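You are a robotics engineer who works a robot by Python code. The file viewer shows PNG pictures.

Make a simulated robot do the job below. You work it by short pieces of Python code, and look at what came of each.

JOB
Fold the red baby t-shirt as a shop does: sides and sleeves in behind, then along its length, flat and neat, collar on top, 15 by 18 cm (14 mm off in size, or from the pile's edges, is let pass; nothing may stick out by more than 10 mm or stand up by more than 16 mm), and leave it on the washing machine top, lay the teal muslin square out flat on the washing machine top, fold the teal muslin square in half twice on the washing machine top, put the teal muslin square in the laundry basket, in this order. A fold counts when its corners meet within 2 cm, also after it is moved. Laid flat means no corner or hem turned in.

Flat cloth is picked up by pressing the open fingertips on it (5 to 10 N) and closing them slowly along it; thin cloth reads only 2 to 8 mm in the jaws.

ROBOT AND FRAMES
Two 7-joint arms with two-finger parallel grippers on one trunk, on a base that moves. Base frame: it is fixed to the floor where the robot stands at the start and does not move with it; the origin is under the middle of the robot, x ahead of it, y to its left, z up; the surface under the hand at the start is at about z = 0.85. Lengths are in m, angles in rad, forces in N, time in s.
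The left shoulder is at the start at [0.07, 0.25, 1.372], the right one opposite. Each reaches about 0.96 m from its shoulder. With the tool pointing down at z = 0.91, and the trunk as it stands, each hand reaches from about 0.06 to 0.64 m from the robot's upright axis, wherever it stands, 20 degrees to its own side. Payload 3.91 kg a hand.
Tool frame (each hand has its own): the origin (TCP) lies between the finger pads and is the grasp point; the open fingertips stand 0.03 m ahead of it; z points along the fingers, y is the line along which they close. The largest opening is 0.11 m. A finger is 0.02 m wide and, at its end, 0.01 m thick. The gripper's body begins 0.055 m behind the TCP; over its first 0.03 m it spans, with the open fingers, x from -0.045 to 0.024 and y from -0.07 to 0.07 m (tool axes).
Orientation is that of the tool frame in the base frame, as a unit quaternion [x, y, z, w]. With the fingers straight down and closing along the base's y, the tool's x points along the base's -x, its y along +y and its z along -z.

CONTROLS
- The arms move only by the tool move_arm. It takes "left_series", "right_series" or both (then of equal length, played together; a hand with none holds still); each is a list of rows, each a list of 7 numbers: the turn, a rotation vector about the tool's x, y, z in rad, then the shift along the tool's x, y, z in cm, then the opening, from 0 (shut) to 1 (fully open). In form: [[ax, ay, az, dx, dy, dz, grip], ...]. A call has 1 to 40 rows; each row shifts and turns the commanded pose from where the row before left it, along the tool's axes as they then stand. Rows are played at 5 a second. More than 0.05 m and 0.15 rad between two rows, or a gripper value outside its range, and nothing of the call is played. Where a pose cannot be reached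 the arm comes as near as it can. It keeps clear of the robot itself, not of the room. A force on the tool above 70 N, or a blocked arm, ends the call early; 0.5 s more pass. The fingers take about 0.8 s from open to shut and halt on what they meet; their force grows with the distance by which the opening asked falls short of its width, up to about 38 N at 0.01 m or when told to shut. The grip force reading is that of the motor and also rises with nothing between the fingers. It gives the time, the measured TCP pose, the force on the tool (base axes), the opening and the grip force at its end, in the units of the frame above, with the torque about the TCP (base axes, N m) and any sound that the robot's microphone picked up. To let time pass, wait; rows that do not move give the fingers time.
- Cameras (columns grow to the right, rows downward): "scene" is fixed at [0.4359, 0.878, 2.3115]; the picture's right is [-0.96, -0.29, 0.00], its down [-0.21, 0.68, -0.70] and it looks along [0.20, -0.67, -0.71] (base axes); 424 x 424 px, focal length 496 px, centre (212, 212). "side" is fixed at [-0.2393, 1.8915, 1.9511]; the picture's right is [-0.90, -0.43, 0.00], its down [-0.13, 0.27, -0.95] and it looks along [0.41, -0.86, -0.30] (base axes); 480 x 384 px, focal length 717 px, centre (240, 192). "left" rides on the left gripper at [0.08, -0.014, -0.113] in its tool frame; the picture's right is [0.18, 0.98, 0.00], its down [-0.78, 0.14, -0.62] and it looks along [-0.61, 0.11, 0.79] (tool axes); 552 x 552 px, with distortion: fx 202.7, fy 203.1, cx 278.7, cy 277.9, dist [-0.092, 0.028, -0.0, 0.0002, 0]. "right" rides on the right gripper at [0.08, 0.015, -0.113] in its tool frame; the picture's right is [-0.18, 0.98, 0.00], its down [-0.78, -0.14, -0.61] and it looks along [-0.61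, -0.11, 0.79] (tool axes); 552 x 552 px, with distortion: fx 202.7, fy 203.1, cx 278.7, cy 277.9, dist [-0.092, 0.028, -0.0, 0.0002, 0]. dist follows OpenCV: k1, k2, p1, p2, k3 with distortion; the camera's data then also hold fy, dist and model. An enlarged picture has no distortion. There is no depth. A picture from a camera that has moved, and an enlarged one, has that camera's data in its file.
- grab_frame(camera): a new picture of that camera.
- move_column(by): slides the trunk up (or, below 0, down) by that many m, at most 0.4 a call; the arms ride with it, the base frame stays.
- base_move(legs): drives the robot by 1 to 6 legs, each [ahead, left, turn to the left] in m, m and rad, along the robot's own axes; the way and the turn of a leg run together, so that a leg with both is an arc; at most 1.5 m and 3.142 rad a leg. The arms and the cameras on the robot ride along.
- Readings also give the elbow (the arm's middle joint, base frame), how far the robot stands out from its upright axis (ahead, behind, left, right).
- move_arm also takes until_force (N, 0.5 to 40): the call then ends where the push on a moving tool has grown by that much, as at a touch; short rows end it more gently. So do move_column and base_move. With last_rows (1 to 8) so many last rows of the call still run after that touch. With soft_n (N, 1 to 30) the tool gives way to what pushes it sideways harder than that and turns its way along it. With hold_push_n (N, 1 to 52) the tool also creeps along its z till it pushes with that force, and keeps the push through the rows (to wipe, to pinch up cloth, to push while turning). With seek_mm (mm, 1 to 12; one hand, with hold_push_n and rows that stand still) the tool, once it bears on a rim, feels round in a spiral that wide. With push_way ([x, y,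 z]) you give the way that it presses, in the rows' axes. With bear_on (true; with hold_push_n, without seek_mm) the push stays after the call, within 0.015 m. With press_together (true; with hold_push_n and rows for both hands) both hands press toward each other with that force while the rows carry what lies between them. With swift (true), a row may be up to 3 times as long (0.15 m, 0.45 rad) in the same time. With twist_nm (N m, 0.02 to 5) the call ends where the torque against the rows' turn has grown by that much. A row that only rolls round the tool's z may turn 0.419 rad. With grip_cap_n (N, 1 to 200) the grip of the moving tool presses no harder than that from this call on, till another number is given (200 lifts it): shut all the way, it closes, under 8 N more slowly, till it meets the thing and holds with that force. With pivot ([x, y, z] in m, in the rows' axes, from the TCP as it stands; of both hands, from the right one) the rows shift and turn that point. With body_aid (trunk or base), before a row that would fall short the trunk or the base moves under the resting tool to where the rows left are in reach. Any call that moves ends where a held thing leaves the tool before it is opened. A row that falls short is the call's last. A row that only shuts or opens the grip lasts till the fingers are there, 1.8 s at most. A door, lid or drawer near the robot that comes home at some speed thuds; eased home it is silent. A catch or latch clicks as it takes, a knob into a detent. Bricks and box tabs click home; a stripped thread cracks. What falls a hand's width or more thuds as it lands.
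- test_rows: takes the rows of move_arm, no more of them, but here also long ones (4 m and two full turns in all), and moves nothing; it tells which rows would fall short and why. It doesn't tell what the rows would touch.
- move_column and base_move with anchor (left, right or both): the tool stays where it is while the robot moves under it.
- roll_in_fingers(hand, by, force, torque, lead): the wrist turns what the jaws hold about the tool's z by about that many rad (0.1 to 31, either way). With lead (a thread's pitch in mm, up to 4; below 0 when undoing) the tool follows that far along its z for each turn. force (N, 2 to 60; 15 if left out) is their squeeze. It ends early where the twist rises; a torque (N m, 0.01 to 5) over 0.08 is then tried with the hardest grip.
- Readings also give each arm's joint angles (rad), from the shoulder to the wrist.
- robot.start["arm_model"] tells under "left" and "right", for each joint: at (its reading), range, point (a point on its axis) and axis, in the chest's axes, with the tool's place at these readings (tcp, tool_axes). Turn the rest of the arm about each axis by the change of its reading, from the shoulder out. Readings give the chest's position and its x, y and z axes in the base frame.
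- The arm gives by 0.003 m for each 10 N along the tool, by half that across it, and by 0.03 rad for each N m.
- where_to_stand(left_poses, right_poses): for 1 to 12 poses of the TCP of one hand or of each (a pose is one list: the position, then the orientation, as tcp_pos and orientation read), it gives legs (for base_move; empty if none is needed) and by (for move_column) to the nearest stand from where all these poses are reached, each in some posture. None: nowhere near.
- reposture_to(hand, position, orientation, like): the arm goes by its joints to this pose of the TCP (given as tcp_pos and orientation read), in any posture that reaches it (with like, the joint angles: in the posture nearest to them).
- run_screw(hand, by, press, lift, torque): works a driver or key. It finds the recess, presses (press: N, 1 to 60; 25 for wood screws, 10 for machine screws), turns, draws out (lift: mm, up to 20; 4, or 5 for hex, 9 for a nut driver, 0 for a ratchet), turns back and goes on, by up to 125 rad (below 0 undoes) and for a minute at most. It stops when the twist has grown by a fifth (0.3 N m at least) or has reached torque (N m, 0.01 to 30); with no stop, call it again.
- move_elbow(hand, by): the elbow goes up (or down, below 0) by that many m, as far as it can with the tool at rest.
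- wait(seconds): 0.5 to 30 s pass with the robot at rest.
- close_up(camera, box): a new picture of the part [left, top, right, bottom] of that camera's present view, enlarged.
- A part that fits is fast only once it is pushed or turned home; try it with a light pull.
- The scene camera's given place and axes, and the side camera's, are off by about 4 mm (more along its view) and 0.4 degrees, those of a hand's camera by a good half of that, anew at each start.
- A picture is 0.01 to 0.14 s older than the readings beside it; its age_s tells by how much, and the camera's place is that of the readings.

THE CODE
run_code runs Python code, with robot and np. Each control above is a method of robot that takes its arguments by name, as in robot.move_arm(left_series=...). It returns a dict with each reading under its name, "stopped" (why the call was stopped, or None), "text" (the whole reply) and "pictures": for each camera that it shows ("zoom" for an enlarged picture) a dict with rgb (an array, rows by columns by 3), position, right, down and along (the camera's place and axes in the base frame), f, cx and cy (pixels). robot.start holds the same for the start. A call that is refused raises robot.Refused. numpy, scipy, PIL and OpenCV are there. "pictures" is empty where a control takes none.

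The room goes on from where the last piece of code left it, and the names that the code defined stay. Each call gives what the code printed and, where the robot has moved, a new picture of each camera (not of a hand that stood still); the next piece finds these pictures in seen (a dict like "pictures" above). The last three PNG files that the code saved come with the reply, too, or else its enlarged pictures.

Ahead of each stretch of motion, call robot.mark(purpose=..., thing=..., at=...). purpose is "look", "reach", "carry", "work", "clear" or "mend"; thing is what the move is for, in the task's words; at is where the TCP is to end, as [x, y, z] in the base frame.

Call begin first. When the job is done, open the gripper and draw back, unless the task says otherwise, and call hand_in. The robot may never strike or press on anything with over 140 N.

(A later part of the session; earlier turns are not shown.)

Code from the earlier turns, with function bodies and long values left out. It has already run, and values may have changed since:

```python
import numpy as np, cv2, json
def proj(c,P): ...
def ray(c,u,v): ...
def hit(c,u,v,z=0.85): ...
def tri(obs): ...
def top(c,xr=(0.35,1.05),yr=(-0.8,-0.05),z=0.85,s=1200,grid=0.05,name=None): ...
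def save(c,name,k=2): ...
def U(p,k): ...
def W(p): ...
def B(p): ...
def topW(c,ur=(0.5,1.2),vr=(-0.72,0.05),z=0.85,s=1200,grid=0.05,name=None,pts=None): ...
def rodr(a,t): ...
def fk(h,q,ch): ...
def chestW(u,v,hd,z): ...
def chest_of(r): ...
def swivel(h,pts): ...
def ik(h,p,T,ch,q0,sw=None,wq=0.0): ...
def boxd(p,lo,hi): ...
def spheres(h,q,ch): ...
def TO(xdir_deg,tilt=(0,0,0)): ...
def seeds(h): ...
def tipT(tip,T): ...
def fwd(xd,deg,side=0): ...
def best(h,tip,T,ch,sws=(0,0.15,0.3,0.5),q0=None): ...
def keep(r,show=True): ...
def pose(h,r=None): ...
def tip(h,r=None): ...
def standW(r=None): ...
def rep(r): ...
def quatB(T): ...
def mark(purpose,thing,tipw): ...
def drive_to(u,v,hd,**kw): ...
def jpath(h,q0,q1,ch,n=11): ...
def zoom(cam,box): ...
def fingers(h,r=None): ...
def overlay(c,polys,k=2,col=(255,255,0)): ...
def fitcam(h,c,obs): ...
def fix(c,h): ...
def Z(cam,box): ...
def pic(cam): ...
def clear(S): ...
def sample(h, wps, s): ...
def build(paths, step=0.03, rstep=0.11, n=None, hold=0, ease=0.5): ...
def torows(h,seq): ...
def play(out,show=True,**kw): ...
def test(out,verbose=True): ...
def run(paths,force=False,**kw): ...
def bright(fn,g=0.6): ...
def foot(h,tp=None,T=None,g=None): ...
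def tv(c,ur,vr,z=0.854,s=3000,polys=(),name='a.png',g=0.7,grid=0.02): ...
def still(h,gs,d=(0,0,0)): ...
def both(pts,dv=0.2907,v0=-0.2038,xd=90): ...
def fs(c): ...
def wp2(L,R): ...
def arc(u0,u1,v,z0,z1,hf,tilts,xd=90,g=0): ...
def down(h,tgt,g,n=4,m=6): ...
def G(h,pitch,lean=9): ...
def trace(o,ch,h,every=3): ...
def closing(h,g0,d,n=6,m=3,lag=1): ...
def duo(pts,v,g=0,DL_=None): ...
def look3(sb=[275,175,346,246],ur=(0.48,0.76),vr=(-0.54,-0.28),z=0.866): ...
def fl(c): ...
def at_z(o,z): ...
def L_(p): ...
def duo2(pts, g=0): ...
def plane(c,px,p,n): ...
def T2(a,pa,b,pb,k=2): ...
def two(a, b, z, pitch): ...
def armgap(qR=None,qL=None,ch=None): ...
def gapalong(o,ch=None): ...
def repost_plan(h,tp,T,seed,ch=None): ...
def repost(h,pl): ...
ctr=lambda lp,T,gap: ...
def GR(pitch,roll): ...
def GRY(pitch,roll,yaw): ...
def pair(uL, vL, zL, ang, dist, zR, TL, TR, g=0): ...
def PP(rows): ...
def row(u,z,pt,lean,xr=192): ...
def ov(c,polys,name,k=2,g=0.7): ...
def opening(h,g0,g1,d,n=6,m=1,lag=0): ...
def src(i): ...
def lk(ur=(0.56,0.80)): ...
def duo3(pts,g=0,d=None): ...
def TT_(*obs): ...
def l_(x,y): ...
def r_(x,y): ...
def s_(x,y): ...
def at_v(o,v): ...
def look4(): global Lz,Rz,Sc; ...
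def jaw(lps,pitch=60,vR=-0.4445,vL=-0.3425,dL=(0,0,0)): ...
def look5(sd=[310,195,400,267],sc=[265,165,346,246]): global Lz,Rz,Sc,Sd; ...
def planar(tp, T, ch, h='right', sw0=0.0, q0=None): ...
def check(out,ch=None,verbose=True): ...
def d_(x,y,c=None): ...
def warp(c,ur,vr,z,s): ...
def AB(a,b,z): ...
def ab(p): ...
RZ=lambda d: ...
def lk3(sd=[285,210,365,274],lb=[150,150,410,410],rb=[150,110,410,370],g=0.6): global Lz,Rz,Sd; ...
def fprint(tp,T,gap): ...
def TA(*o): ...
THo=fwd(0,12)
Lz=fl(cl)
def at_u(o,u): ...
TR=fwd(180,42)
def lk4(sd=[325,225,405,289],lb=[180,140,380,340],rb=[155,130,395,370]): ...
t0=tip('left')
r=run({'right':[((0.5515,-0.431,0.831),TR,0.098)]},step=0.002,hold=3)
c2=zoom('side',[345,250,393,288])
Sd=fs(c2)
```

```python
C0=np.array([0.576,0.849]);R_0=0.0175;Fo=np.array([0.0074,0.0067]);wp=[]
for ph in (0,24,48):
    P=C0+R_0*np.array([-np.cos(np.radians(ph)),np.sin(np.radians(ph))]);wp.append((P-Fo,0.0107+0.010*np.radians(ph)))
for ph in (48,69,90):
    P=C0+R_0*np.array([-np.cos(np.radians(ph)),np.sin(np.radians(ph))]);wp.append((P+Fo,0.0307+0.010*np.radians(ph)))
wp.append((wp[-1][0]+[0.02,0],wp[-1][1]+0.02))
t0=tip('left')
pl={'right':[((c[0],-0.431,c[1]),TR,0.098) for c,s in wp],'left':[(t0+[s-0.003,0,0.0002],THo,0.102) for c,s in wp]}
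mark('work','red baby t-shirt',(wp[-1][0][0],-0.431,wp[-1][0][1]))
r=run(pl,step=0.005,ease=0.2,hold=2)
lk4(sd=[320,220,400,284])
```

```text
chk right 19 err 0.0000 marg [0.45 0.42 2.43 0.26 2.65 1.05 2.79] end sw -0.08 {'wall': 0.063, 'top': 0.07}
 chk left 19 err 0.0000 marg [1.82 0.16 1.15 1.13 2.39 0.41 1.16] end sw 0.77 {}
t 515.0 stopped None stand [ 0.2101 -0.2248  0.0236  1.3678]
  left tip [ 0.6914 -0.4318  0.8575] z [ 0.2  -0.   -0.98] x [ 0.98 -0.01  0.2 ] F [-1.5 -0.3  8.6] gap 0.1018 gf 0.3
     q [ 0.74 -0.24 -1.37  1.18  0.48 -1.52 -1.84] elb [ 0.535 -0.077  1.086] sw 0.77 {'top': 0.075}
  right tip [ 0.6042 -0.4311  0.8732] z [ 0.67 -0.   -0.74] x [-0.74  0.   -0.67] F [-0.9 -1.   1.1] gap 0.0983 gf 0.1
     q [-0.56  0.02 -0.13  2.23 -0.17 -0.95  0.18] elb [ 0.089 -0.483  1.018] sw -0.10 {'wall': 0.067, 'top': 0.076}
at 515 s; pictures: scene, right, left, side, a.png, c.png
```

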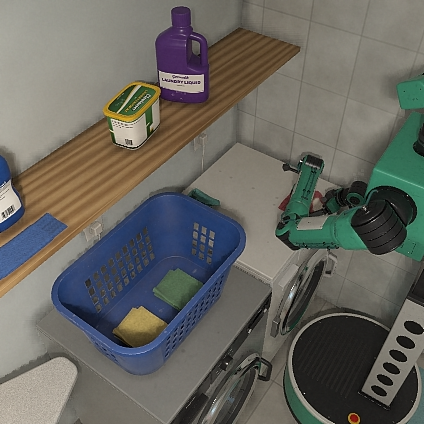

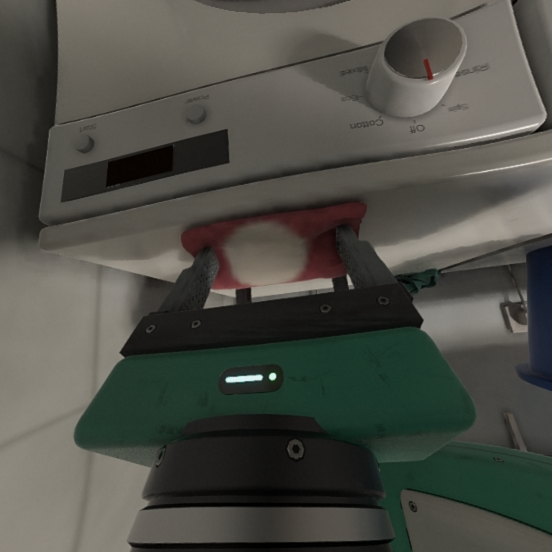

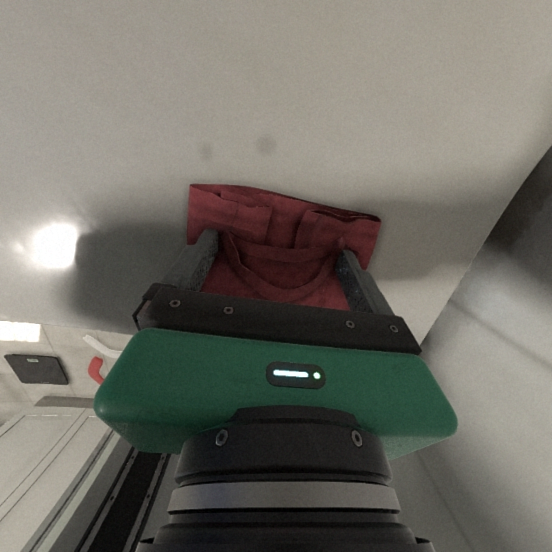

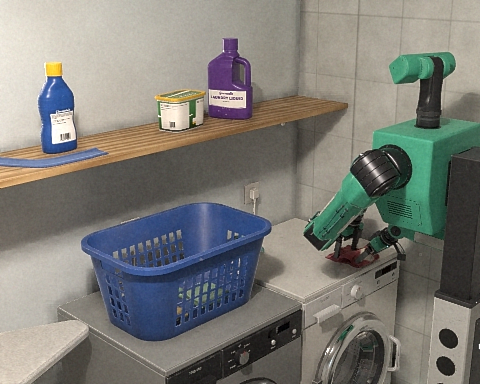

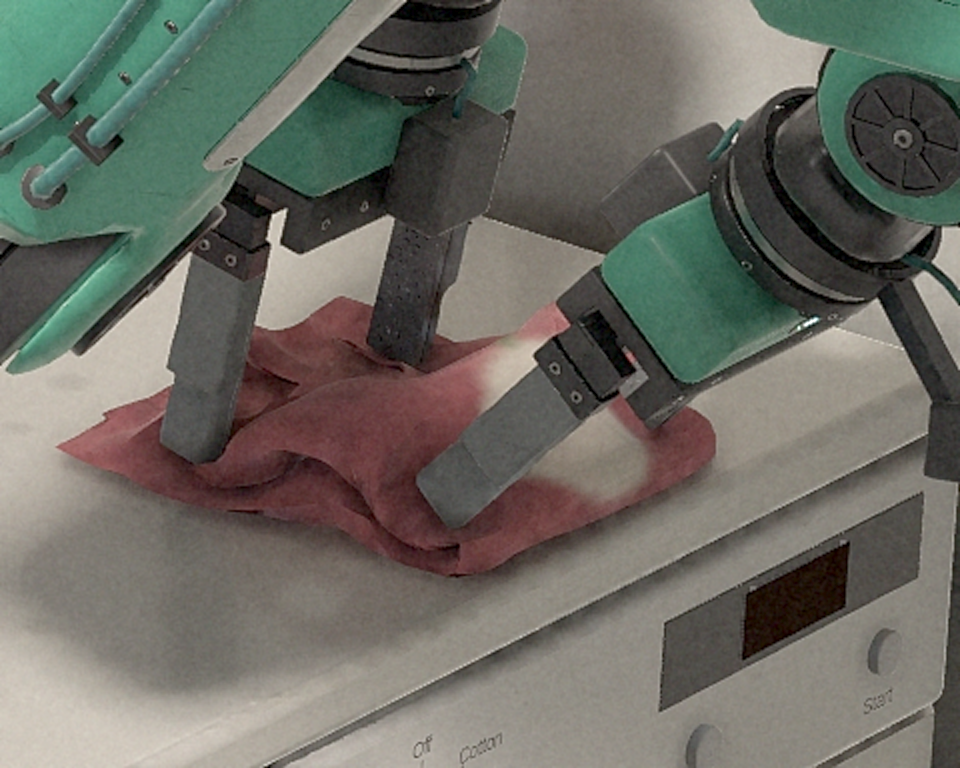

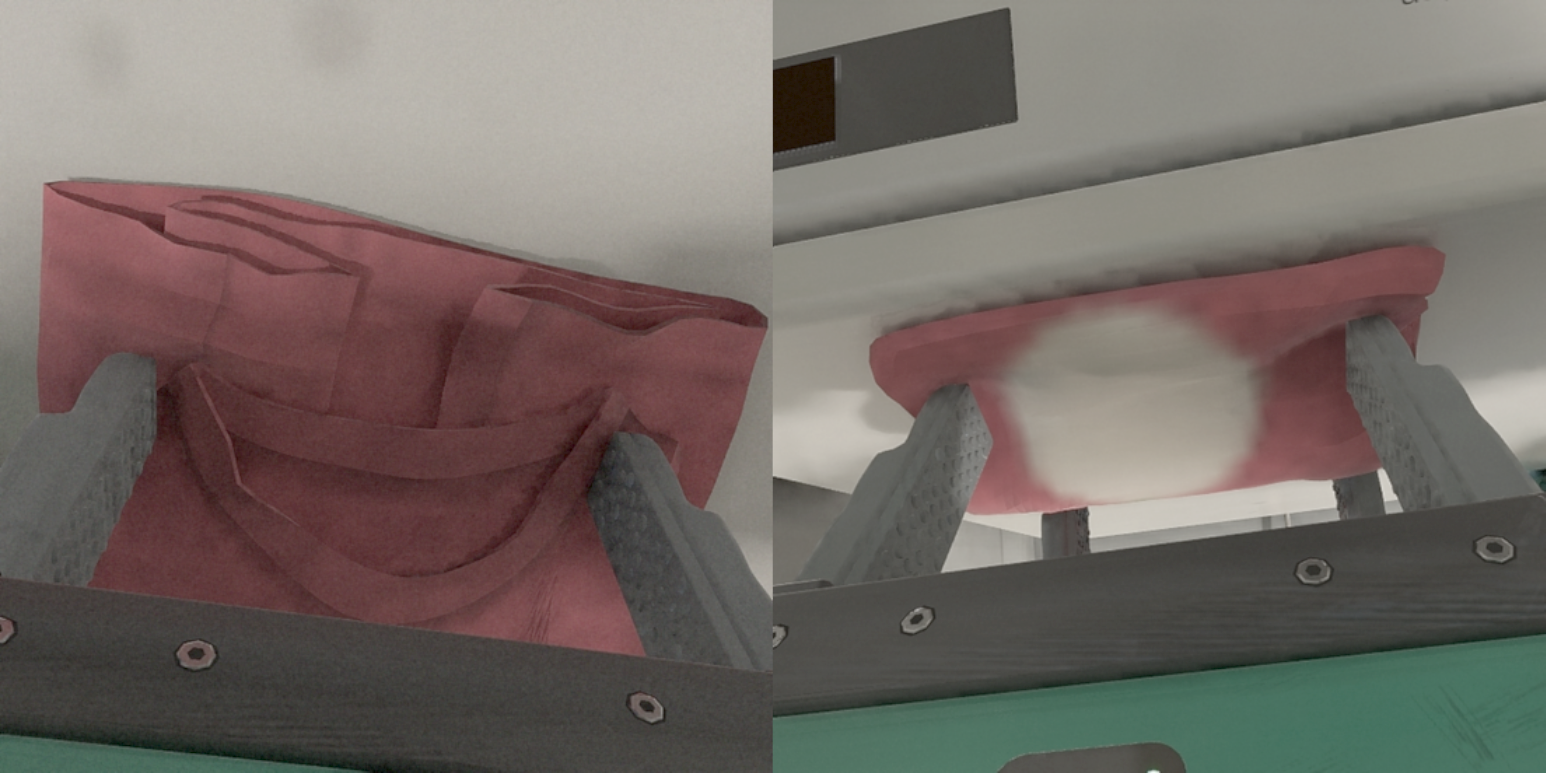

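```python
mark('work','red baby t-shirt',(0.715,-0.42,0.866))
t0=tip('left');t1=tip('right')
r=run({'right':[(t1+[0,0,-0.002],TR,0.098),(t1+[0,0,-0.002],TR,0.098)],'left':[(t0+[0.001,0,0.0022],THo,0.102),(t0+[0.016,0,0.0025],THo,0.102)]},step=0.003,hold=2)
lk4(sd=[320,220,400,284])
```

```text
chk right 9 err 0.0000 marg [0.6  0.43 2.44 0.29 2.7  1.06 2.83] end sw -0.09 {'wall': 0.065}
 chk left 9 err 0.0000 marg [1.89 0.15 1.2  1.09 2.38 0.49 1.13] end sw 0.78 {}
t 517.0 stopped None stand [ 0.2101 -0.2248  0.0236  1.3678]
  left tip [ 0.7079 -0.4312  0.8585] z [ 0.21  0.   -0.98] x [ 0.98 -0.    0.21] F [-1.4  0.5  3.2] gap 0.1018 gf 0.1
     q [ 0.76 -0.25 -1.36  1.14  0.48 -1.51 -1.86] elb [ 0.54  -0.081  1.092] sw 0.78 {'top': 0.075}
  right tip [ 0.6045 -0.4309  0.8719] z [ 0.67  0.   -0.74] x [-0.74  0.   -0.67] F [ 0.1 -1.5  2.9] gap 0.0983 gf 0.0
     q [-0.56  0.03 -0.13  2.23 -0.16 -0.94  0.18] elb [ 0.089 -0.484  1.019] sw -0.10 {'wall': 0.066, 'top': 0.075}
at 517 s; pictures: scene, left, side, a.png, c.png
```

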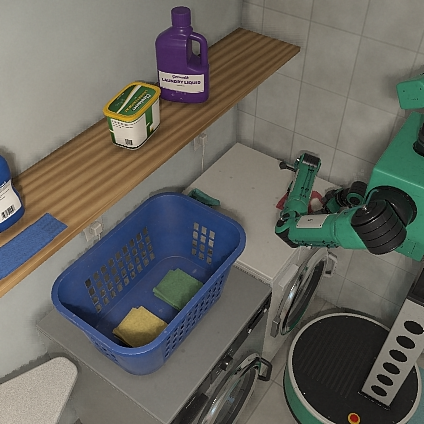

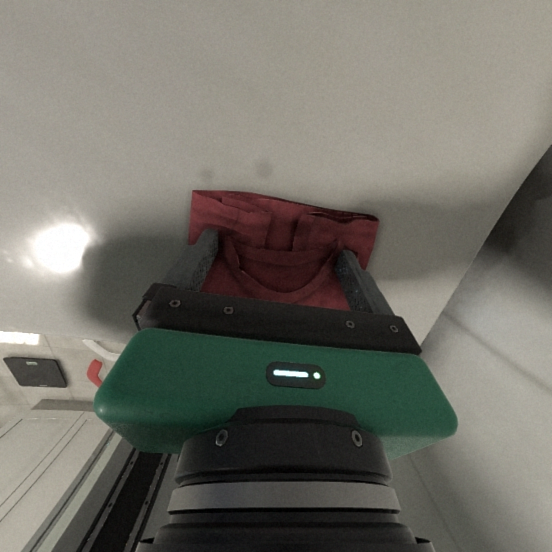

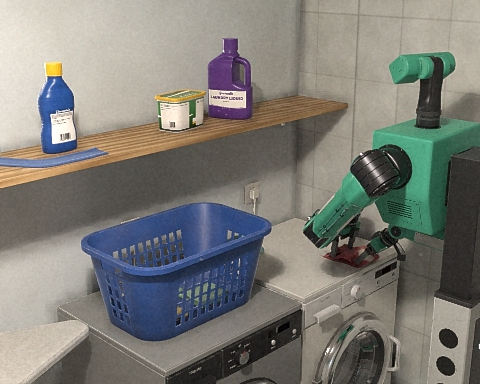

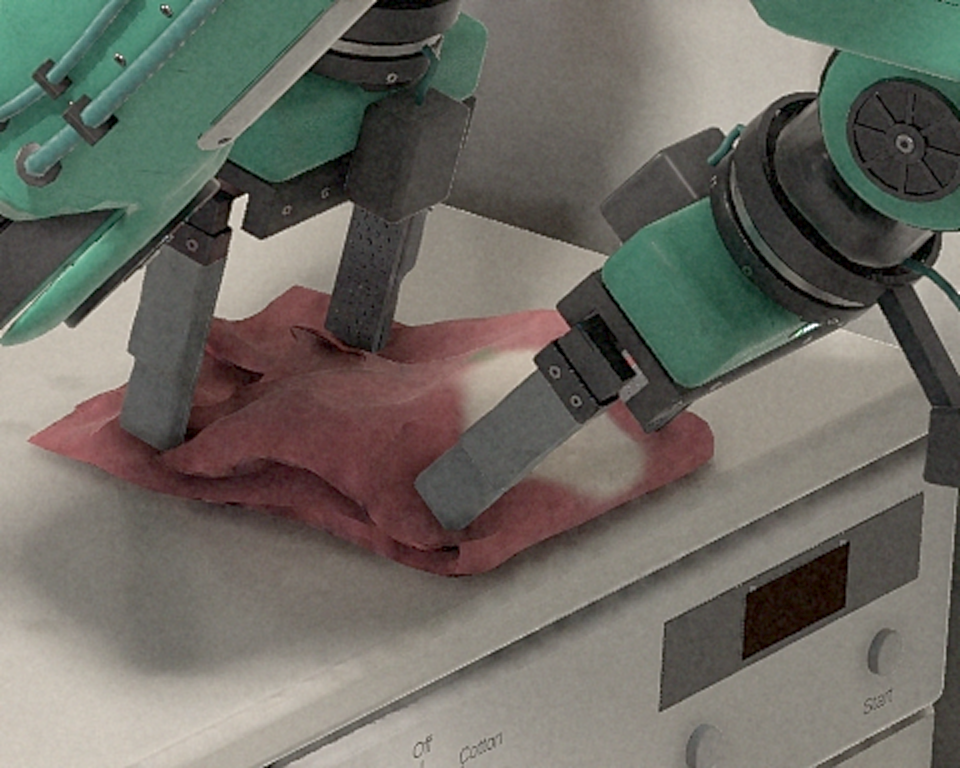

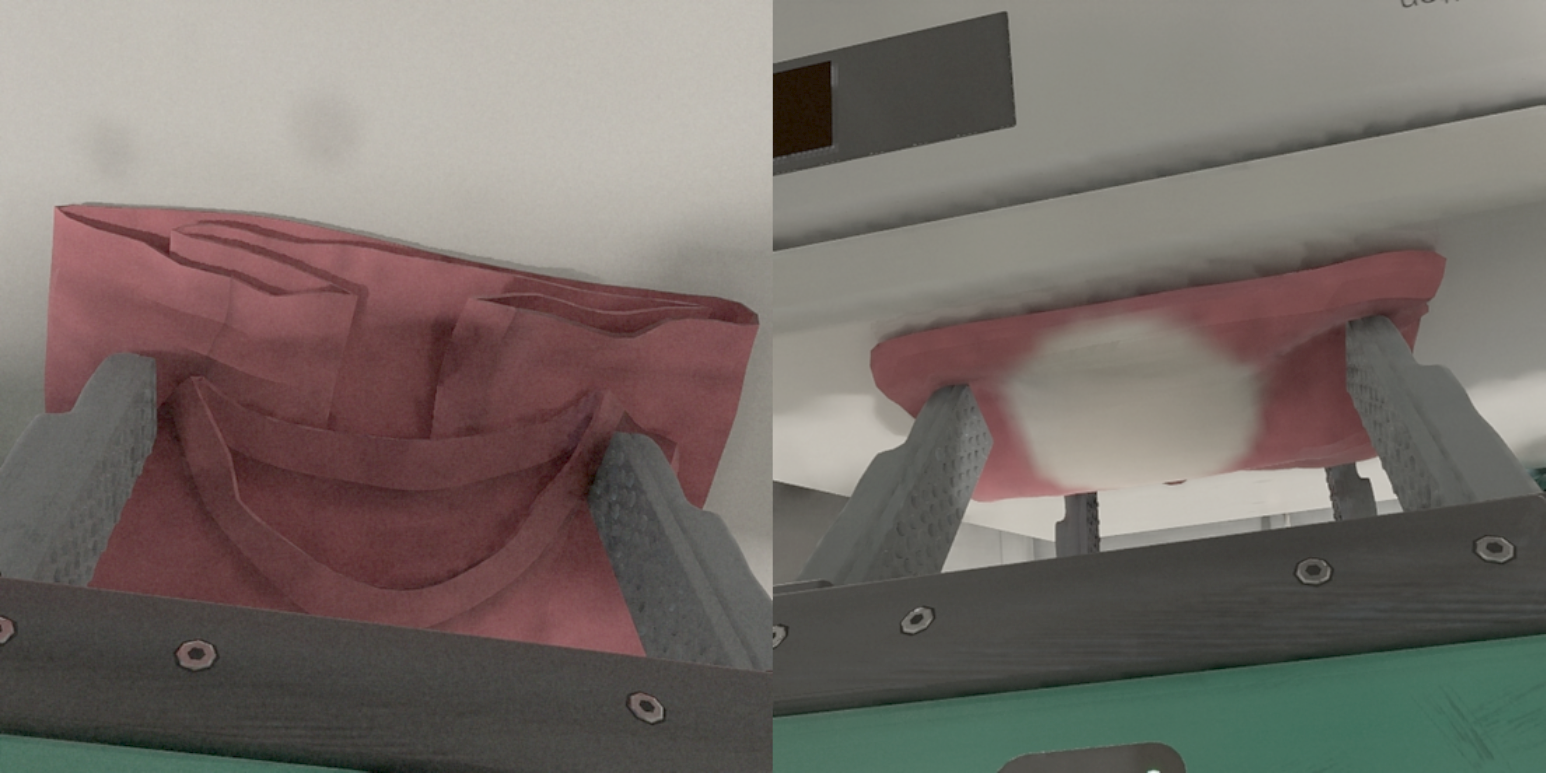

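```python
mark('clear','red baby t-shirt',(0.72,-0.42,0.892))
t0=tip('left');t1=tip('right')
r=run({'right':[(t1+[0,0,-0.001],TR,0.098)],'left':[(t0+[0.004,0,0.03],THo,0.102)]},step=0.008,hold=2)
lk4(sd=[320,220,400,284])
tv(Lz,(0.65,0.80),(-0.52,-0.33),z=0.866,s=5000,name='b.png')
```

```text
chk right 7 err 0.0000 marg [0.6  0.43 2.44 0.29 2.7  1.06 2.83] end sw -0.09 {'wall': 0.065}
 chk left 7 err 0.0000 marg [1.91 0.15 1.21 1.1  2.36 0.45 1.14] end sw 0.79 {}
t 518.4 stopped None stand [ 0.2101 -0.2248  0.0236  1.3679]
  left tip [ 0.7134 -0.4311  0.8869] z [ 0.21  0.01 -0.98] x [ 0.98 -0.    0.21] F [0.5 0.3 0.1] gap 0.1018 gf 0.0
     q [ 0.79 -0.24 -1.34  1.19  0.5  -1.57 -1.86] elb [ 0.549 -0.08   1.101] sw 0.79 {}
  right tip [ 0.6044 -0.4312  0.8715] z [ 0.67  0.   -0.74] x [-0.74  0.   -0.67] F [ 0.  -1.   3.9] gap 0.0983 gf 0.1
     q [-0.56  0.03 -0.13  2.23 -0.16 -0.95  0.18] elb [ 0.089 -0.484  1.019] sw -0.09 {'wall': 0.065, 'top': 0.074}
at 518 s; pictures: scene, left, side, a.png, c.png, b.png
```

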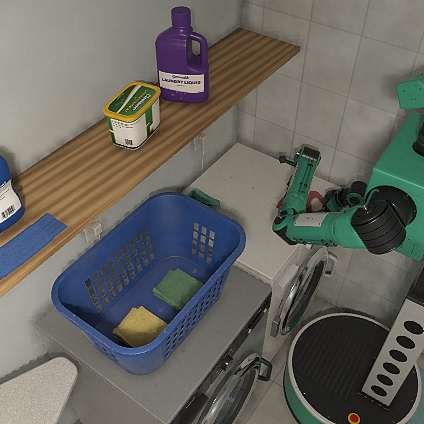

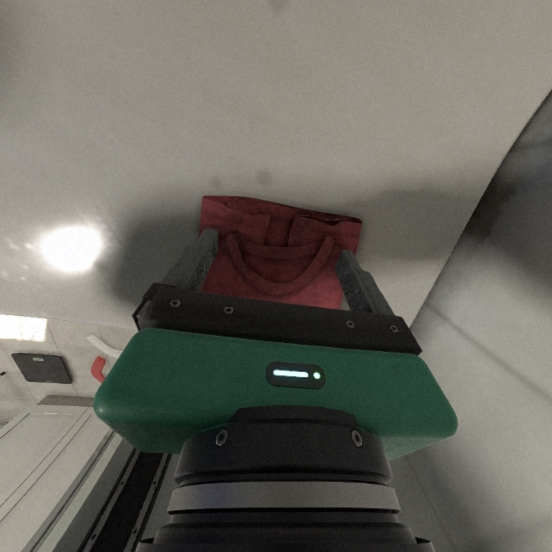

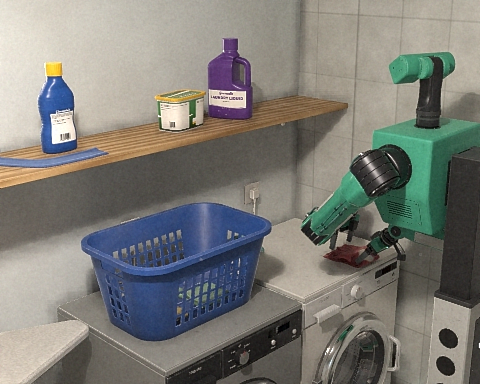

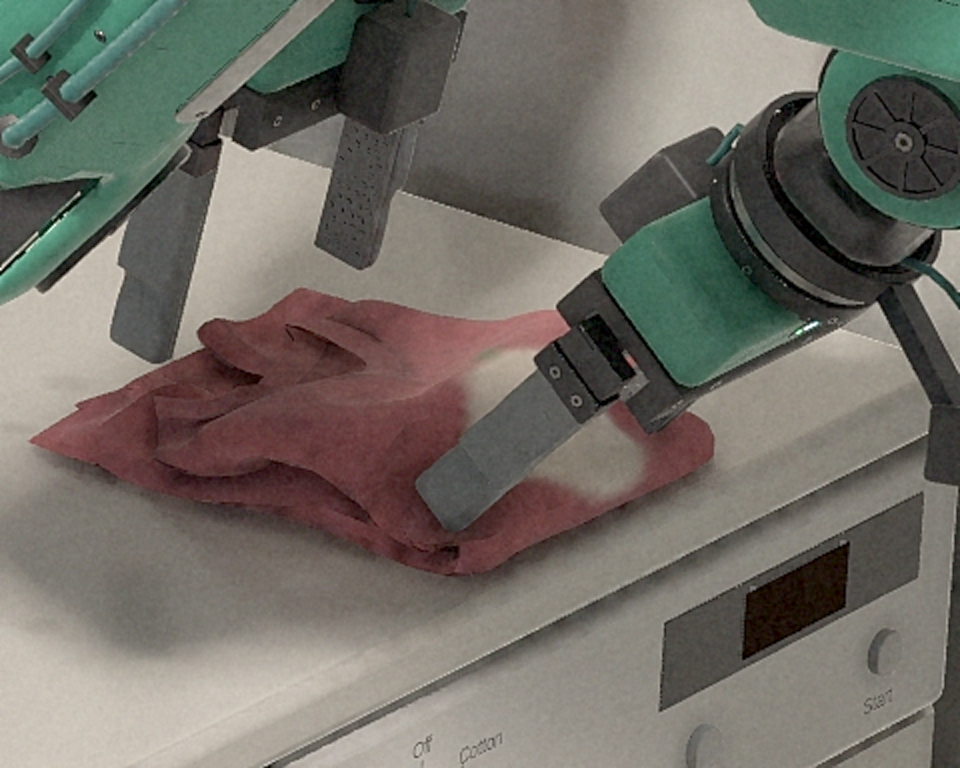

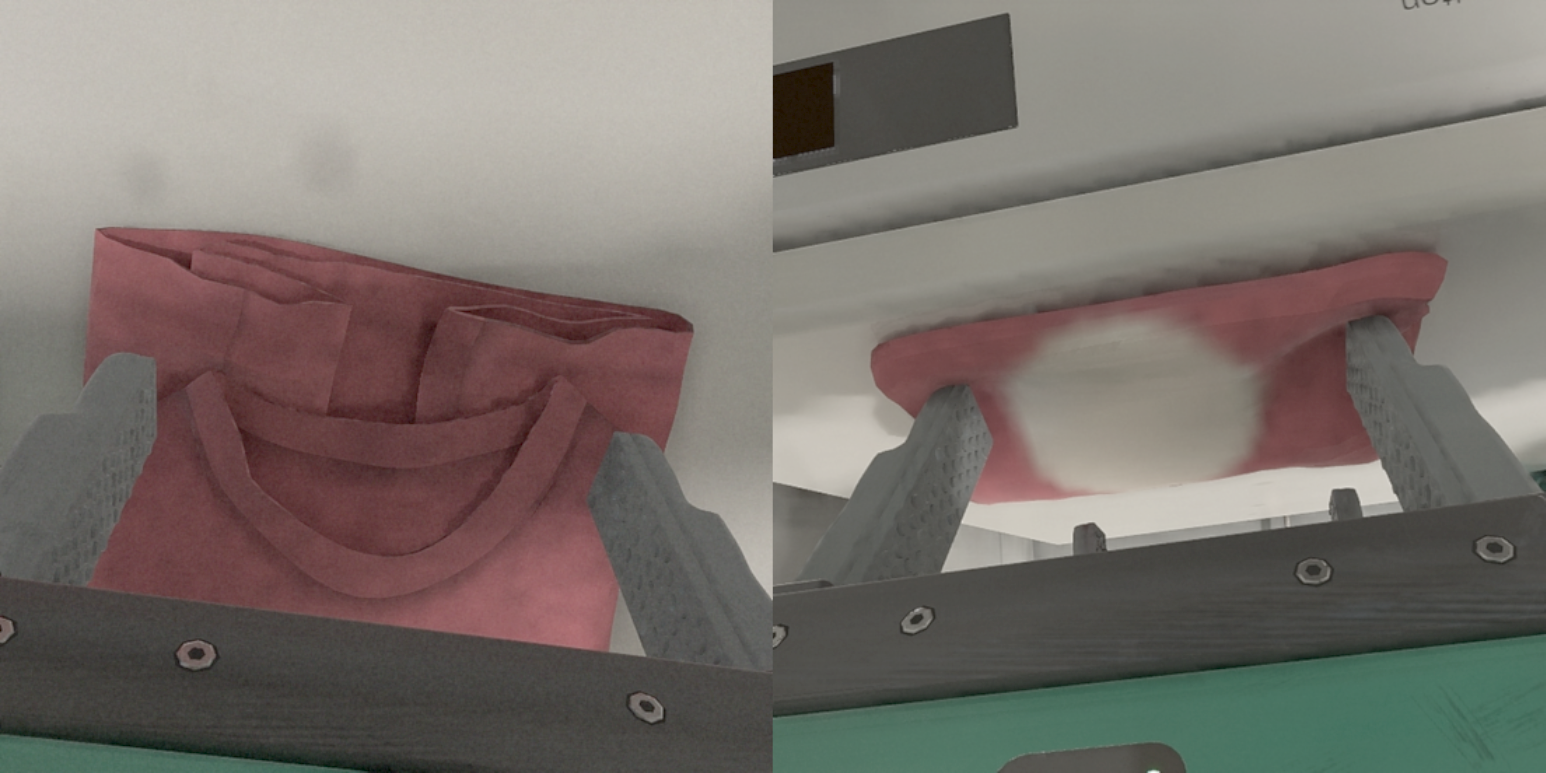

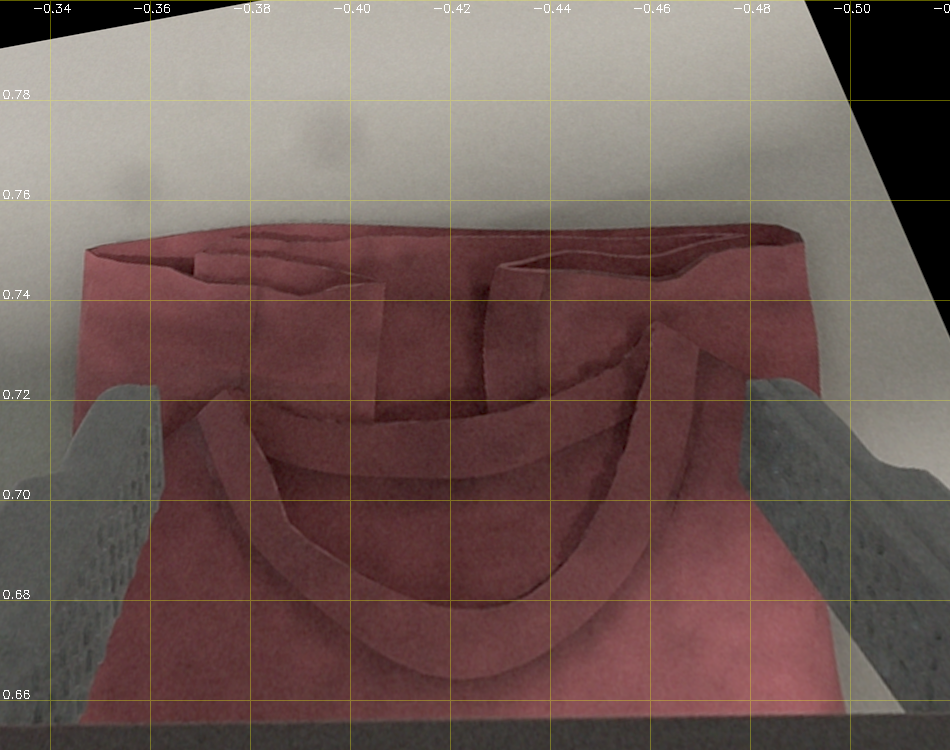

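```python
for px in [(170,462),(215,476),(280,462),(330,480),(375,520),(440,550)]: print(px,at_v(d_(*px),-0.361))
for px in [(365,301),(430,314),(490,321),(555,310)]: print(px,at_v(d_(*px),-0.493))
print(at_v(d_(30,441),-0.348),at_v(d_(298,289),-0.491))
TS=fwd(0,7)
pl={'left':[(L_((0.668,-0.424,0.905)),TS,0.106),(L_((0.655,-0.426,0.892)),TS,0.106),(L_((0.675,-0.426,0.877)),TS,0.106),(L_((0.705,-0.424,0.8715)),TS,0.106)]}
o=build(pl,step=0.007);print(check(o),test(o))
```

```text
(170, 462) [ 0.6969 -0.361   0.858 ]
(215, 476) [ 0.6788 -0.361   0.8586]
(280, 462) [ 0.6534 -0.361   0.871 ]
(330, 480) [ 0.6337 -0.361   0.8707]
(375, 520) [ 0.6156 -0.361   0.8623]
(440, 550) [ 0.5902 -0.361   0.8598]
(365, 301) [ 0.717  -0.493   0.8708]
(430, 314) [ 0.6906 -0.493   0.8736]
(490, 321) [ 0.6665 -0.493   0.8779]
(555, 310) [ 0.6412 -0.493   0.889 ]
[ 0.7441 -0.348   0.8553] [ 0.7432 -0.491   0.8683]
 chk left 23 err 0.0000 marg [1.87 0.14 1.22 1.08 2.31 0.34 1.11] end sw 0.75 {}
  test: every row is in reach
True True
at 518 s; pictures: scene, side
```

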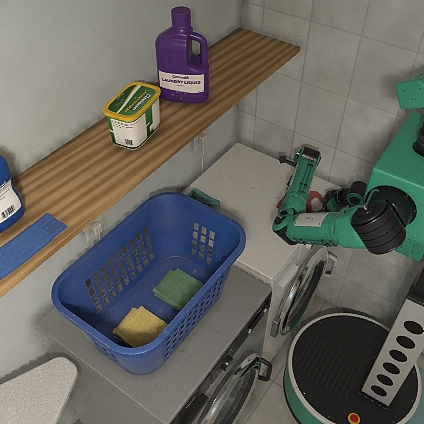

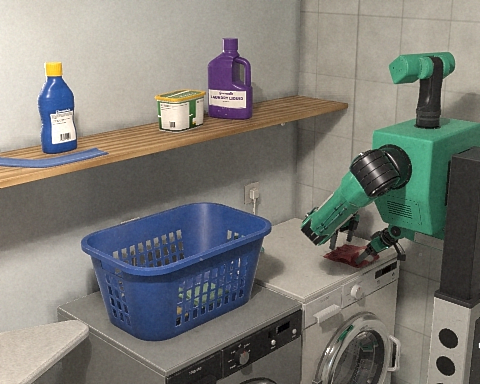

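```python
mark('work','red baby t-shirt',(0.69,-0.425,0.872))
t1=tip('right')+[0,0,-0.001]
pl={'left':[(L_((0.662,-0.424,0.907)),TS,0.106),(L_((0.647,-0.426,0.893)),TS,0.106),(L_((0.660,-0.426,0.878)),TS,0.106),(L_((0.685,-0.425,0.8715)),TS,0.106)]}
r=run(pl,step=0.007,hold=1)
lk4(sd=[320,220,400,284],lb=[180,110,380,310])
tv(Lz,(0.65,0.80),(-0.52,-0.33),z=0.866,s=5000,name='b.png')
```

```text
chk left 23 err 0.0000 marg [1.86 0.15 1.21 1.14 2.32 0.33 1.14] end sw 0.74 {}
t 523.4 stopped None stand [ 0.2101 -0.2248  0.0236  1.3679]
  left tip [ 0.6767 -0.4363  0.8663] z [ 0.12  0.   -0.99] x [0.99 0.   0.12] F [-1.   0.8  1.4] gap 0.1047 gf 0.0
     q [ 0.74 -0.25 -1.34  1.18  0.55 -1.58 -1.85] elb [ 0.535 -0.083  1.088] sw 0.75 {}
  right tip [ 0.6045 -0.4312  0.8715] z [ 0.67  0.   -0.74] x [-0.74  0.   -0.67] F [ 0.3 -0.9  4.1] gap 0.0983 gf 0.1
     q [-0.56  0.03 -0.13  2.23 -0.16 -0.94  0.18] elb [ 0.089 -0.484  1.018] sw -0.09 {'wall': 0.065, 'top': 0.075}
at 523 s; pictures: scene, left, side, a.png, c.png, b.png
```

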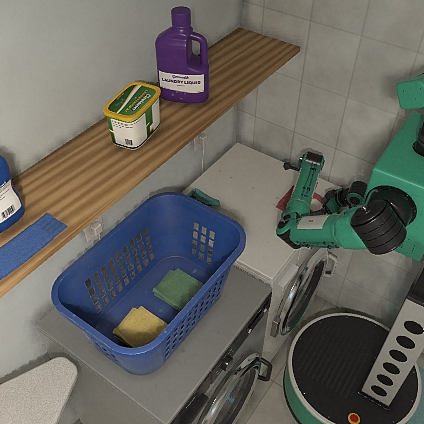

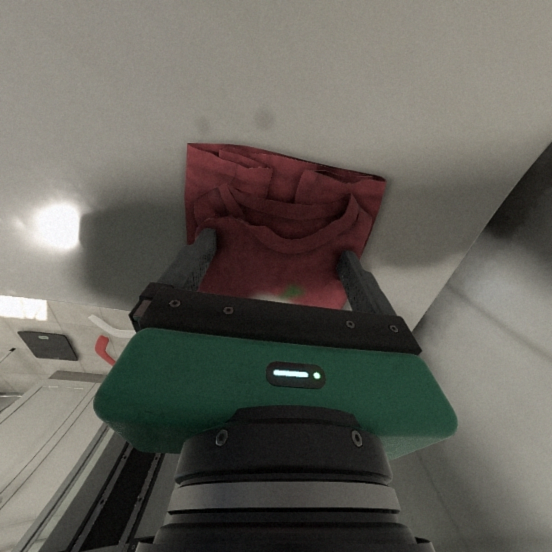

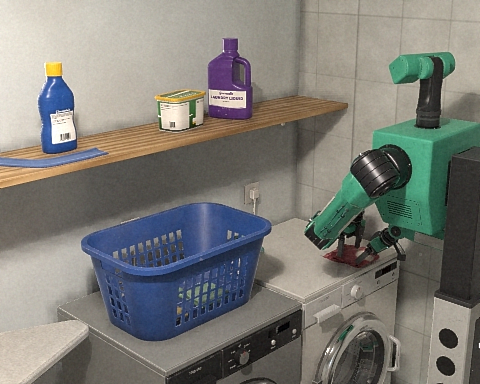

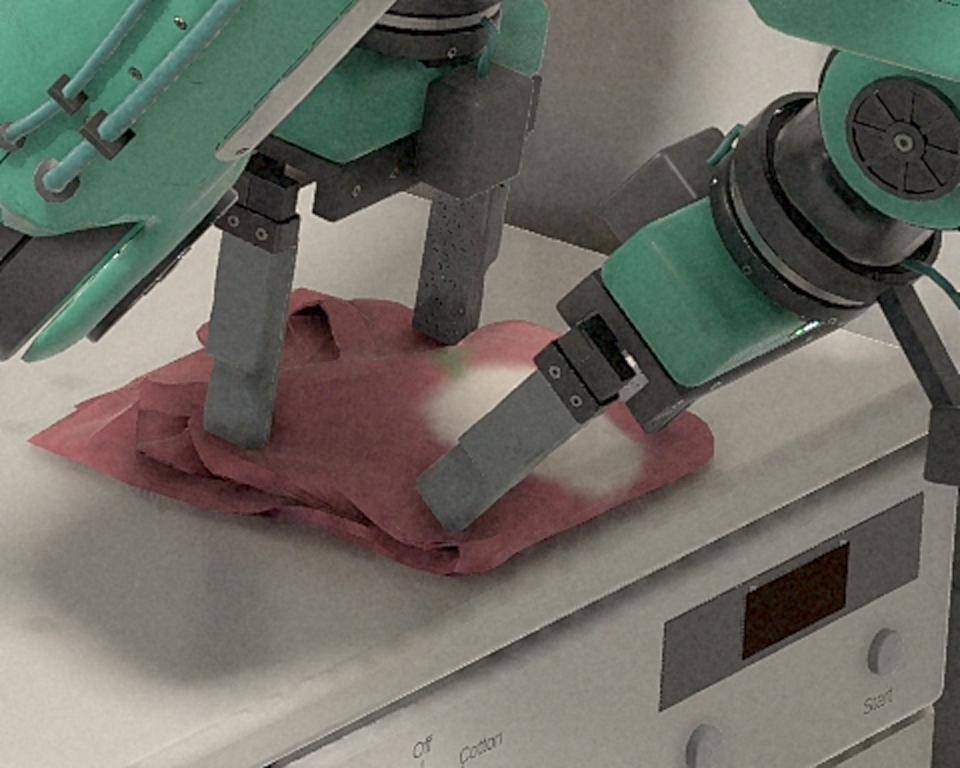

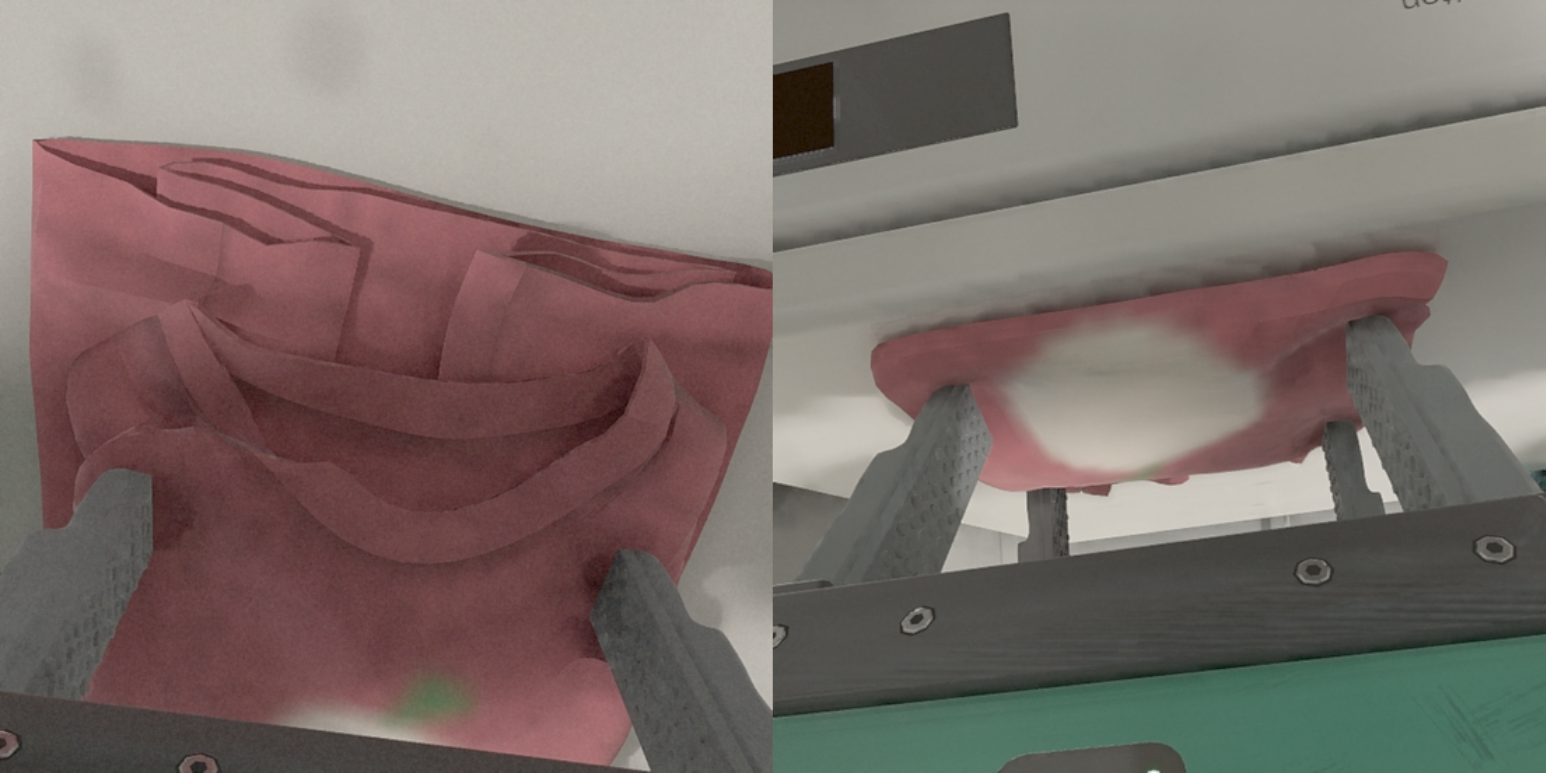

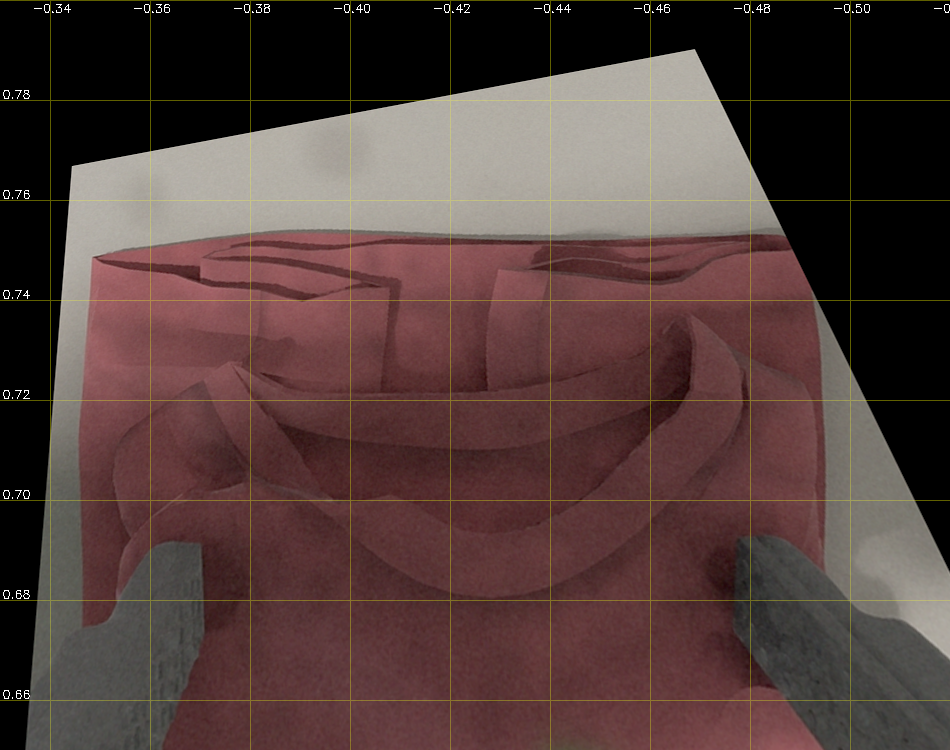

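```python
mark('reach','red baby t-shirt',(0.717,-0.424,0.885))
TS=fwd(0,3)
r=run({'left':[(L_((0.688,-0.425,0.890)),fwd(0,6),0.106),(L_((0.717,-0.424,0.888)),TS,0.106)]},step=0.008,hold=1)
lk4(sd=[320,220,400,284],lb=[180,130,380,330])
tv(Lz,(0.65,0.80),(-0.52,-0.33),z=0.868,s=5000,name='b.png',polys=fprint((0.717,-0.424,0.868),TS,0.106))
```

```text
chk left 9 err 0.0000 marg [1.9  0.12 1.23 1.03 2.23 0.4  1.05] end sw 0.75 {}
t 525.5 stopped None stand [ 0.2101 -0.2248  0.0236  1.3679]
  left tip [ 0.7088 -0.4351  0.8829] z [ 0.05 -0.   -1.  ] x [ 1.   -0.    0.05] F [-0.   0.4  0.3] gap 0.1047 gf 0.0
     q [ 0.8  -0.28 -1.27  1.08  0.63 -1.58 -1.95] elb [ 0.55  -0.092  1.107] sw 0.75 {}
  right tip [ 0.6044 -0.4312  0.8715] z [ 0.67  0.   -0.74] x [-0.74  0.   -0.67] F [ 0.1 -1.1  4.1] gap 0.0983 gf 0.2
     q [-0.56  0.03 -0.13  2.23 -0.16 -0.94  0.18] elb [ 0.088 -0.485  1.019] sw -0.09 {'wall': 0.065, 'top': 0.074}
at 526 s; pictures: scene, left, side, a.png, c.png, b.png
```

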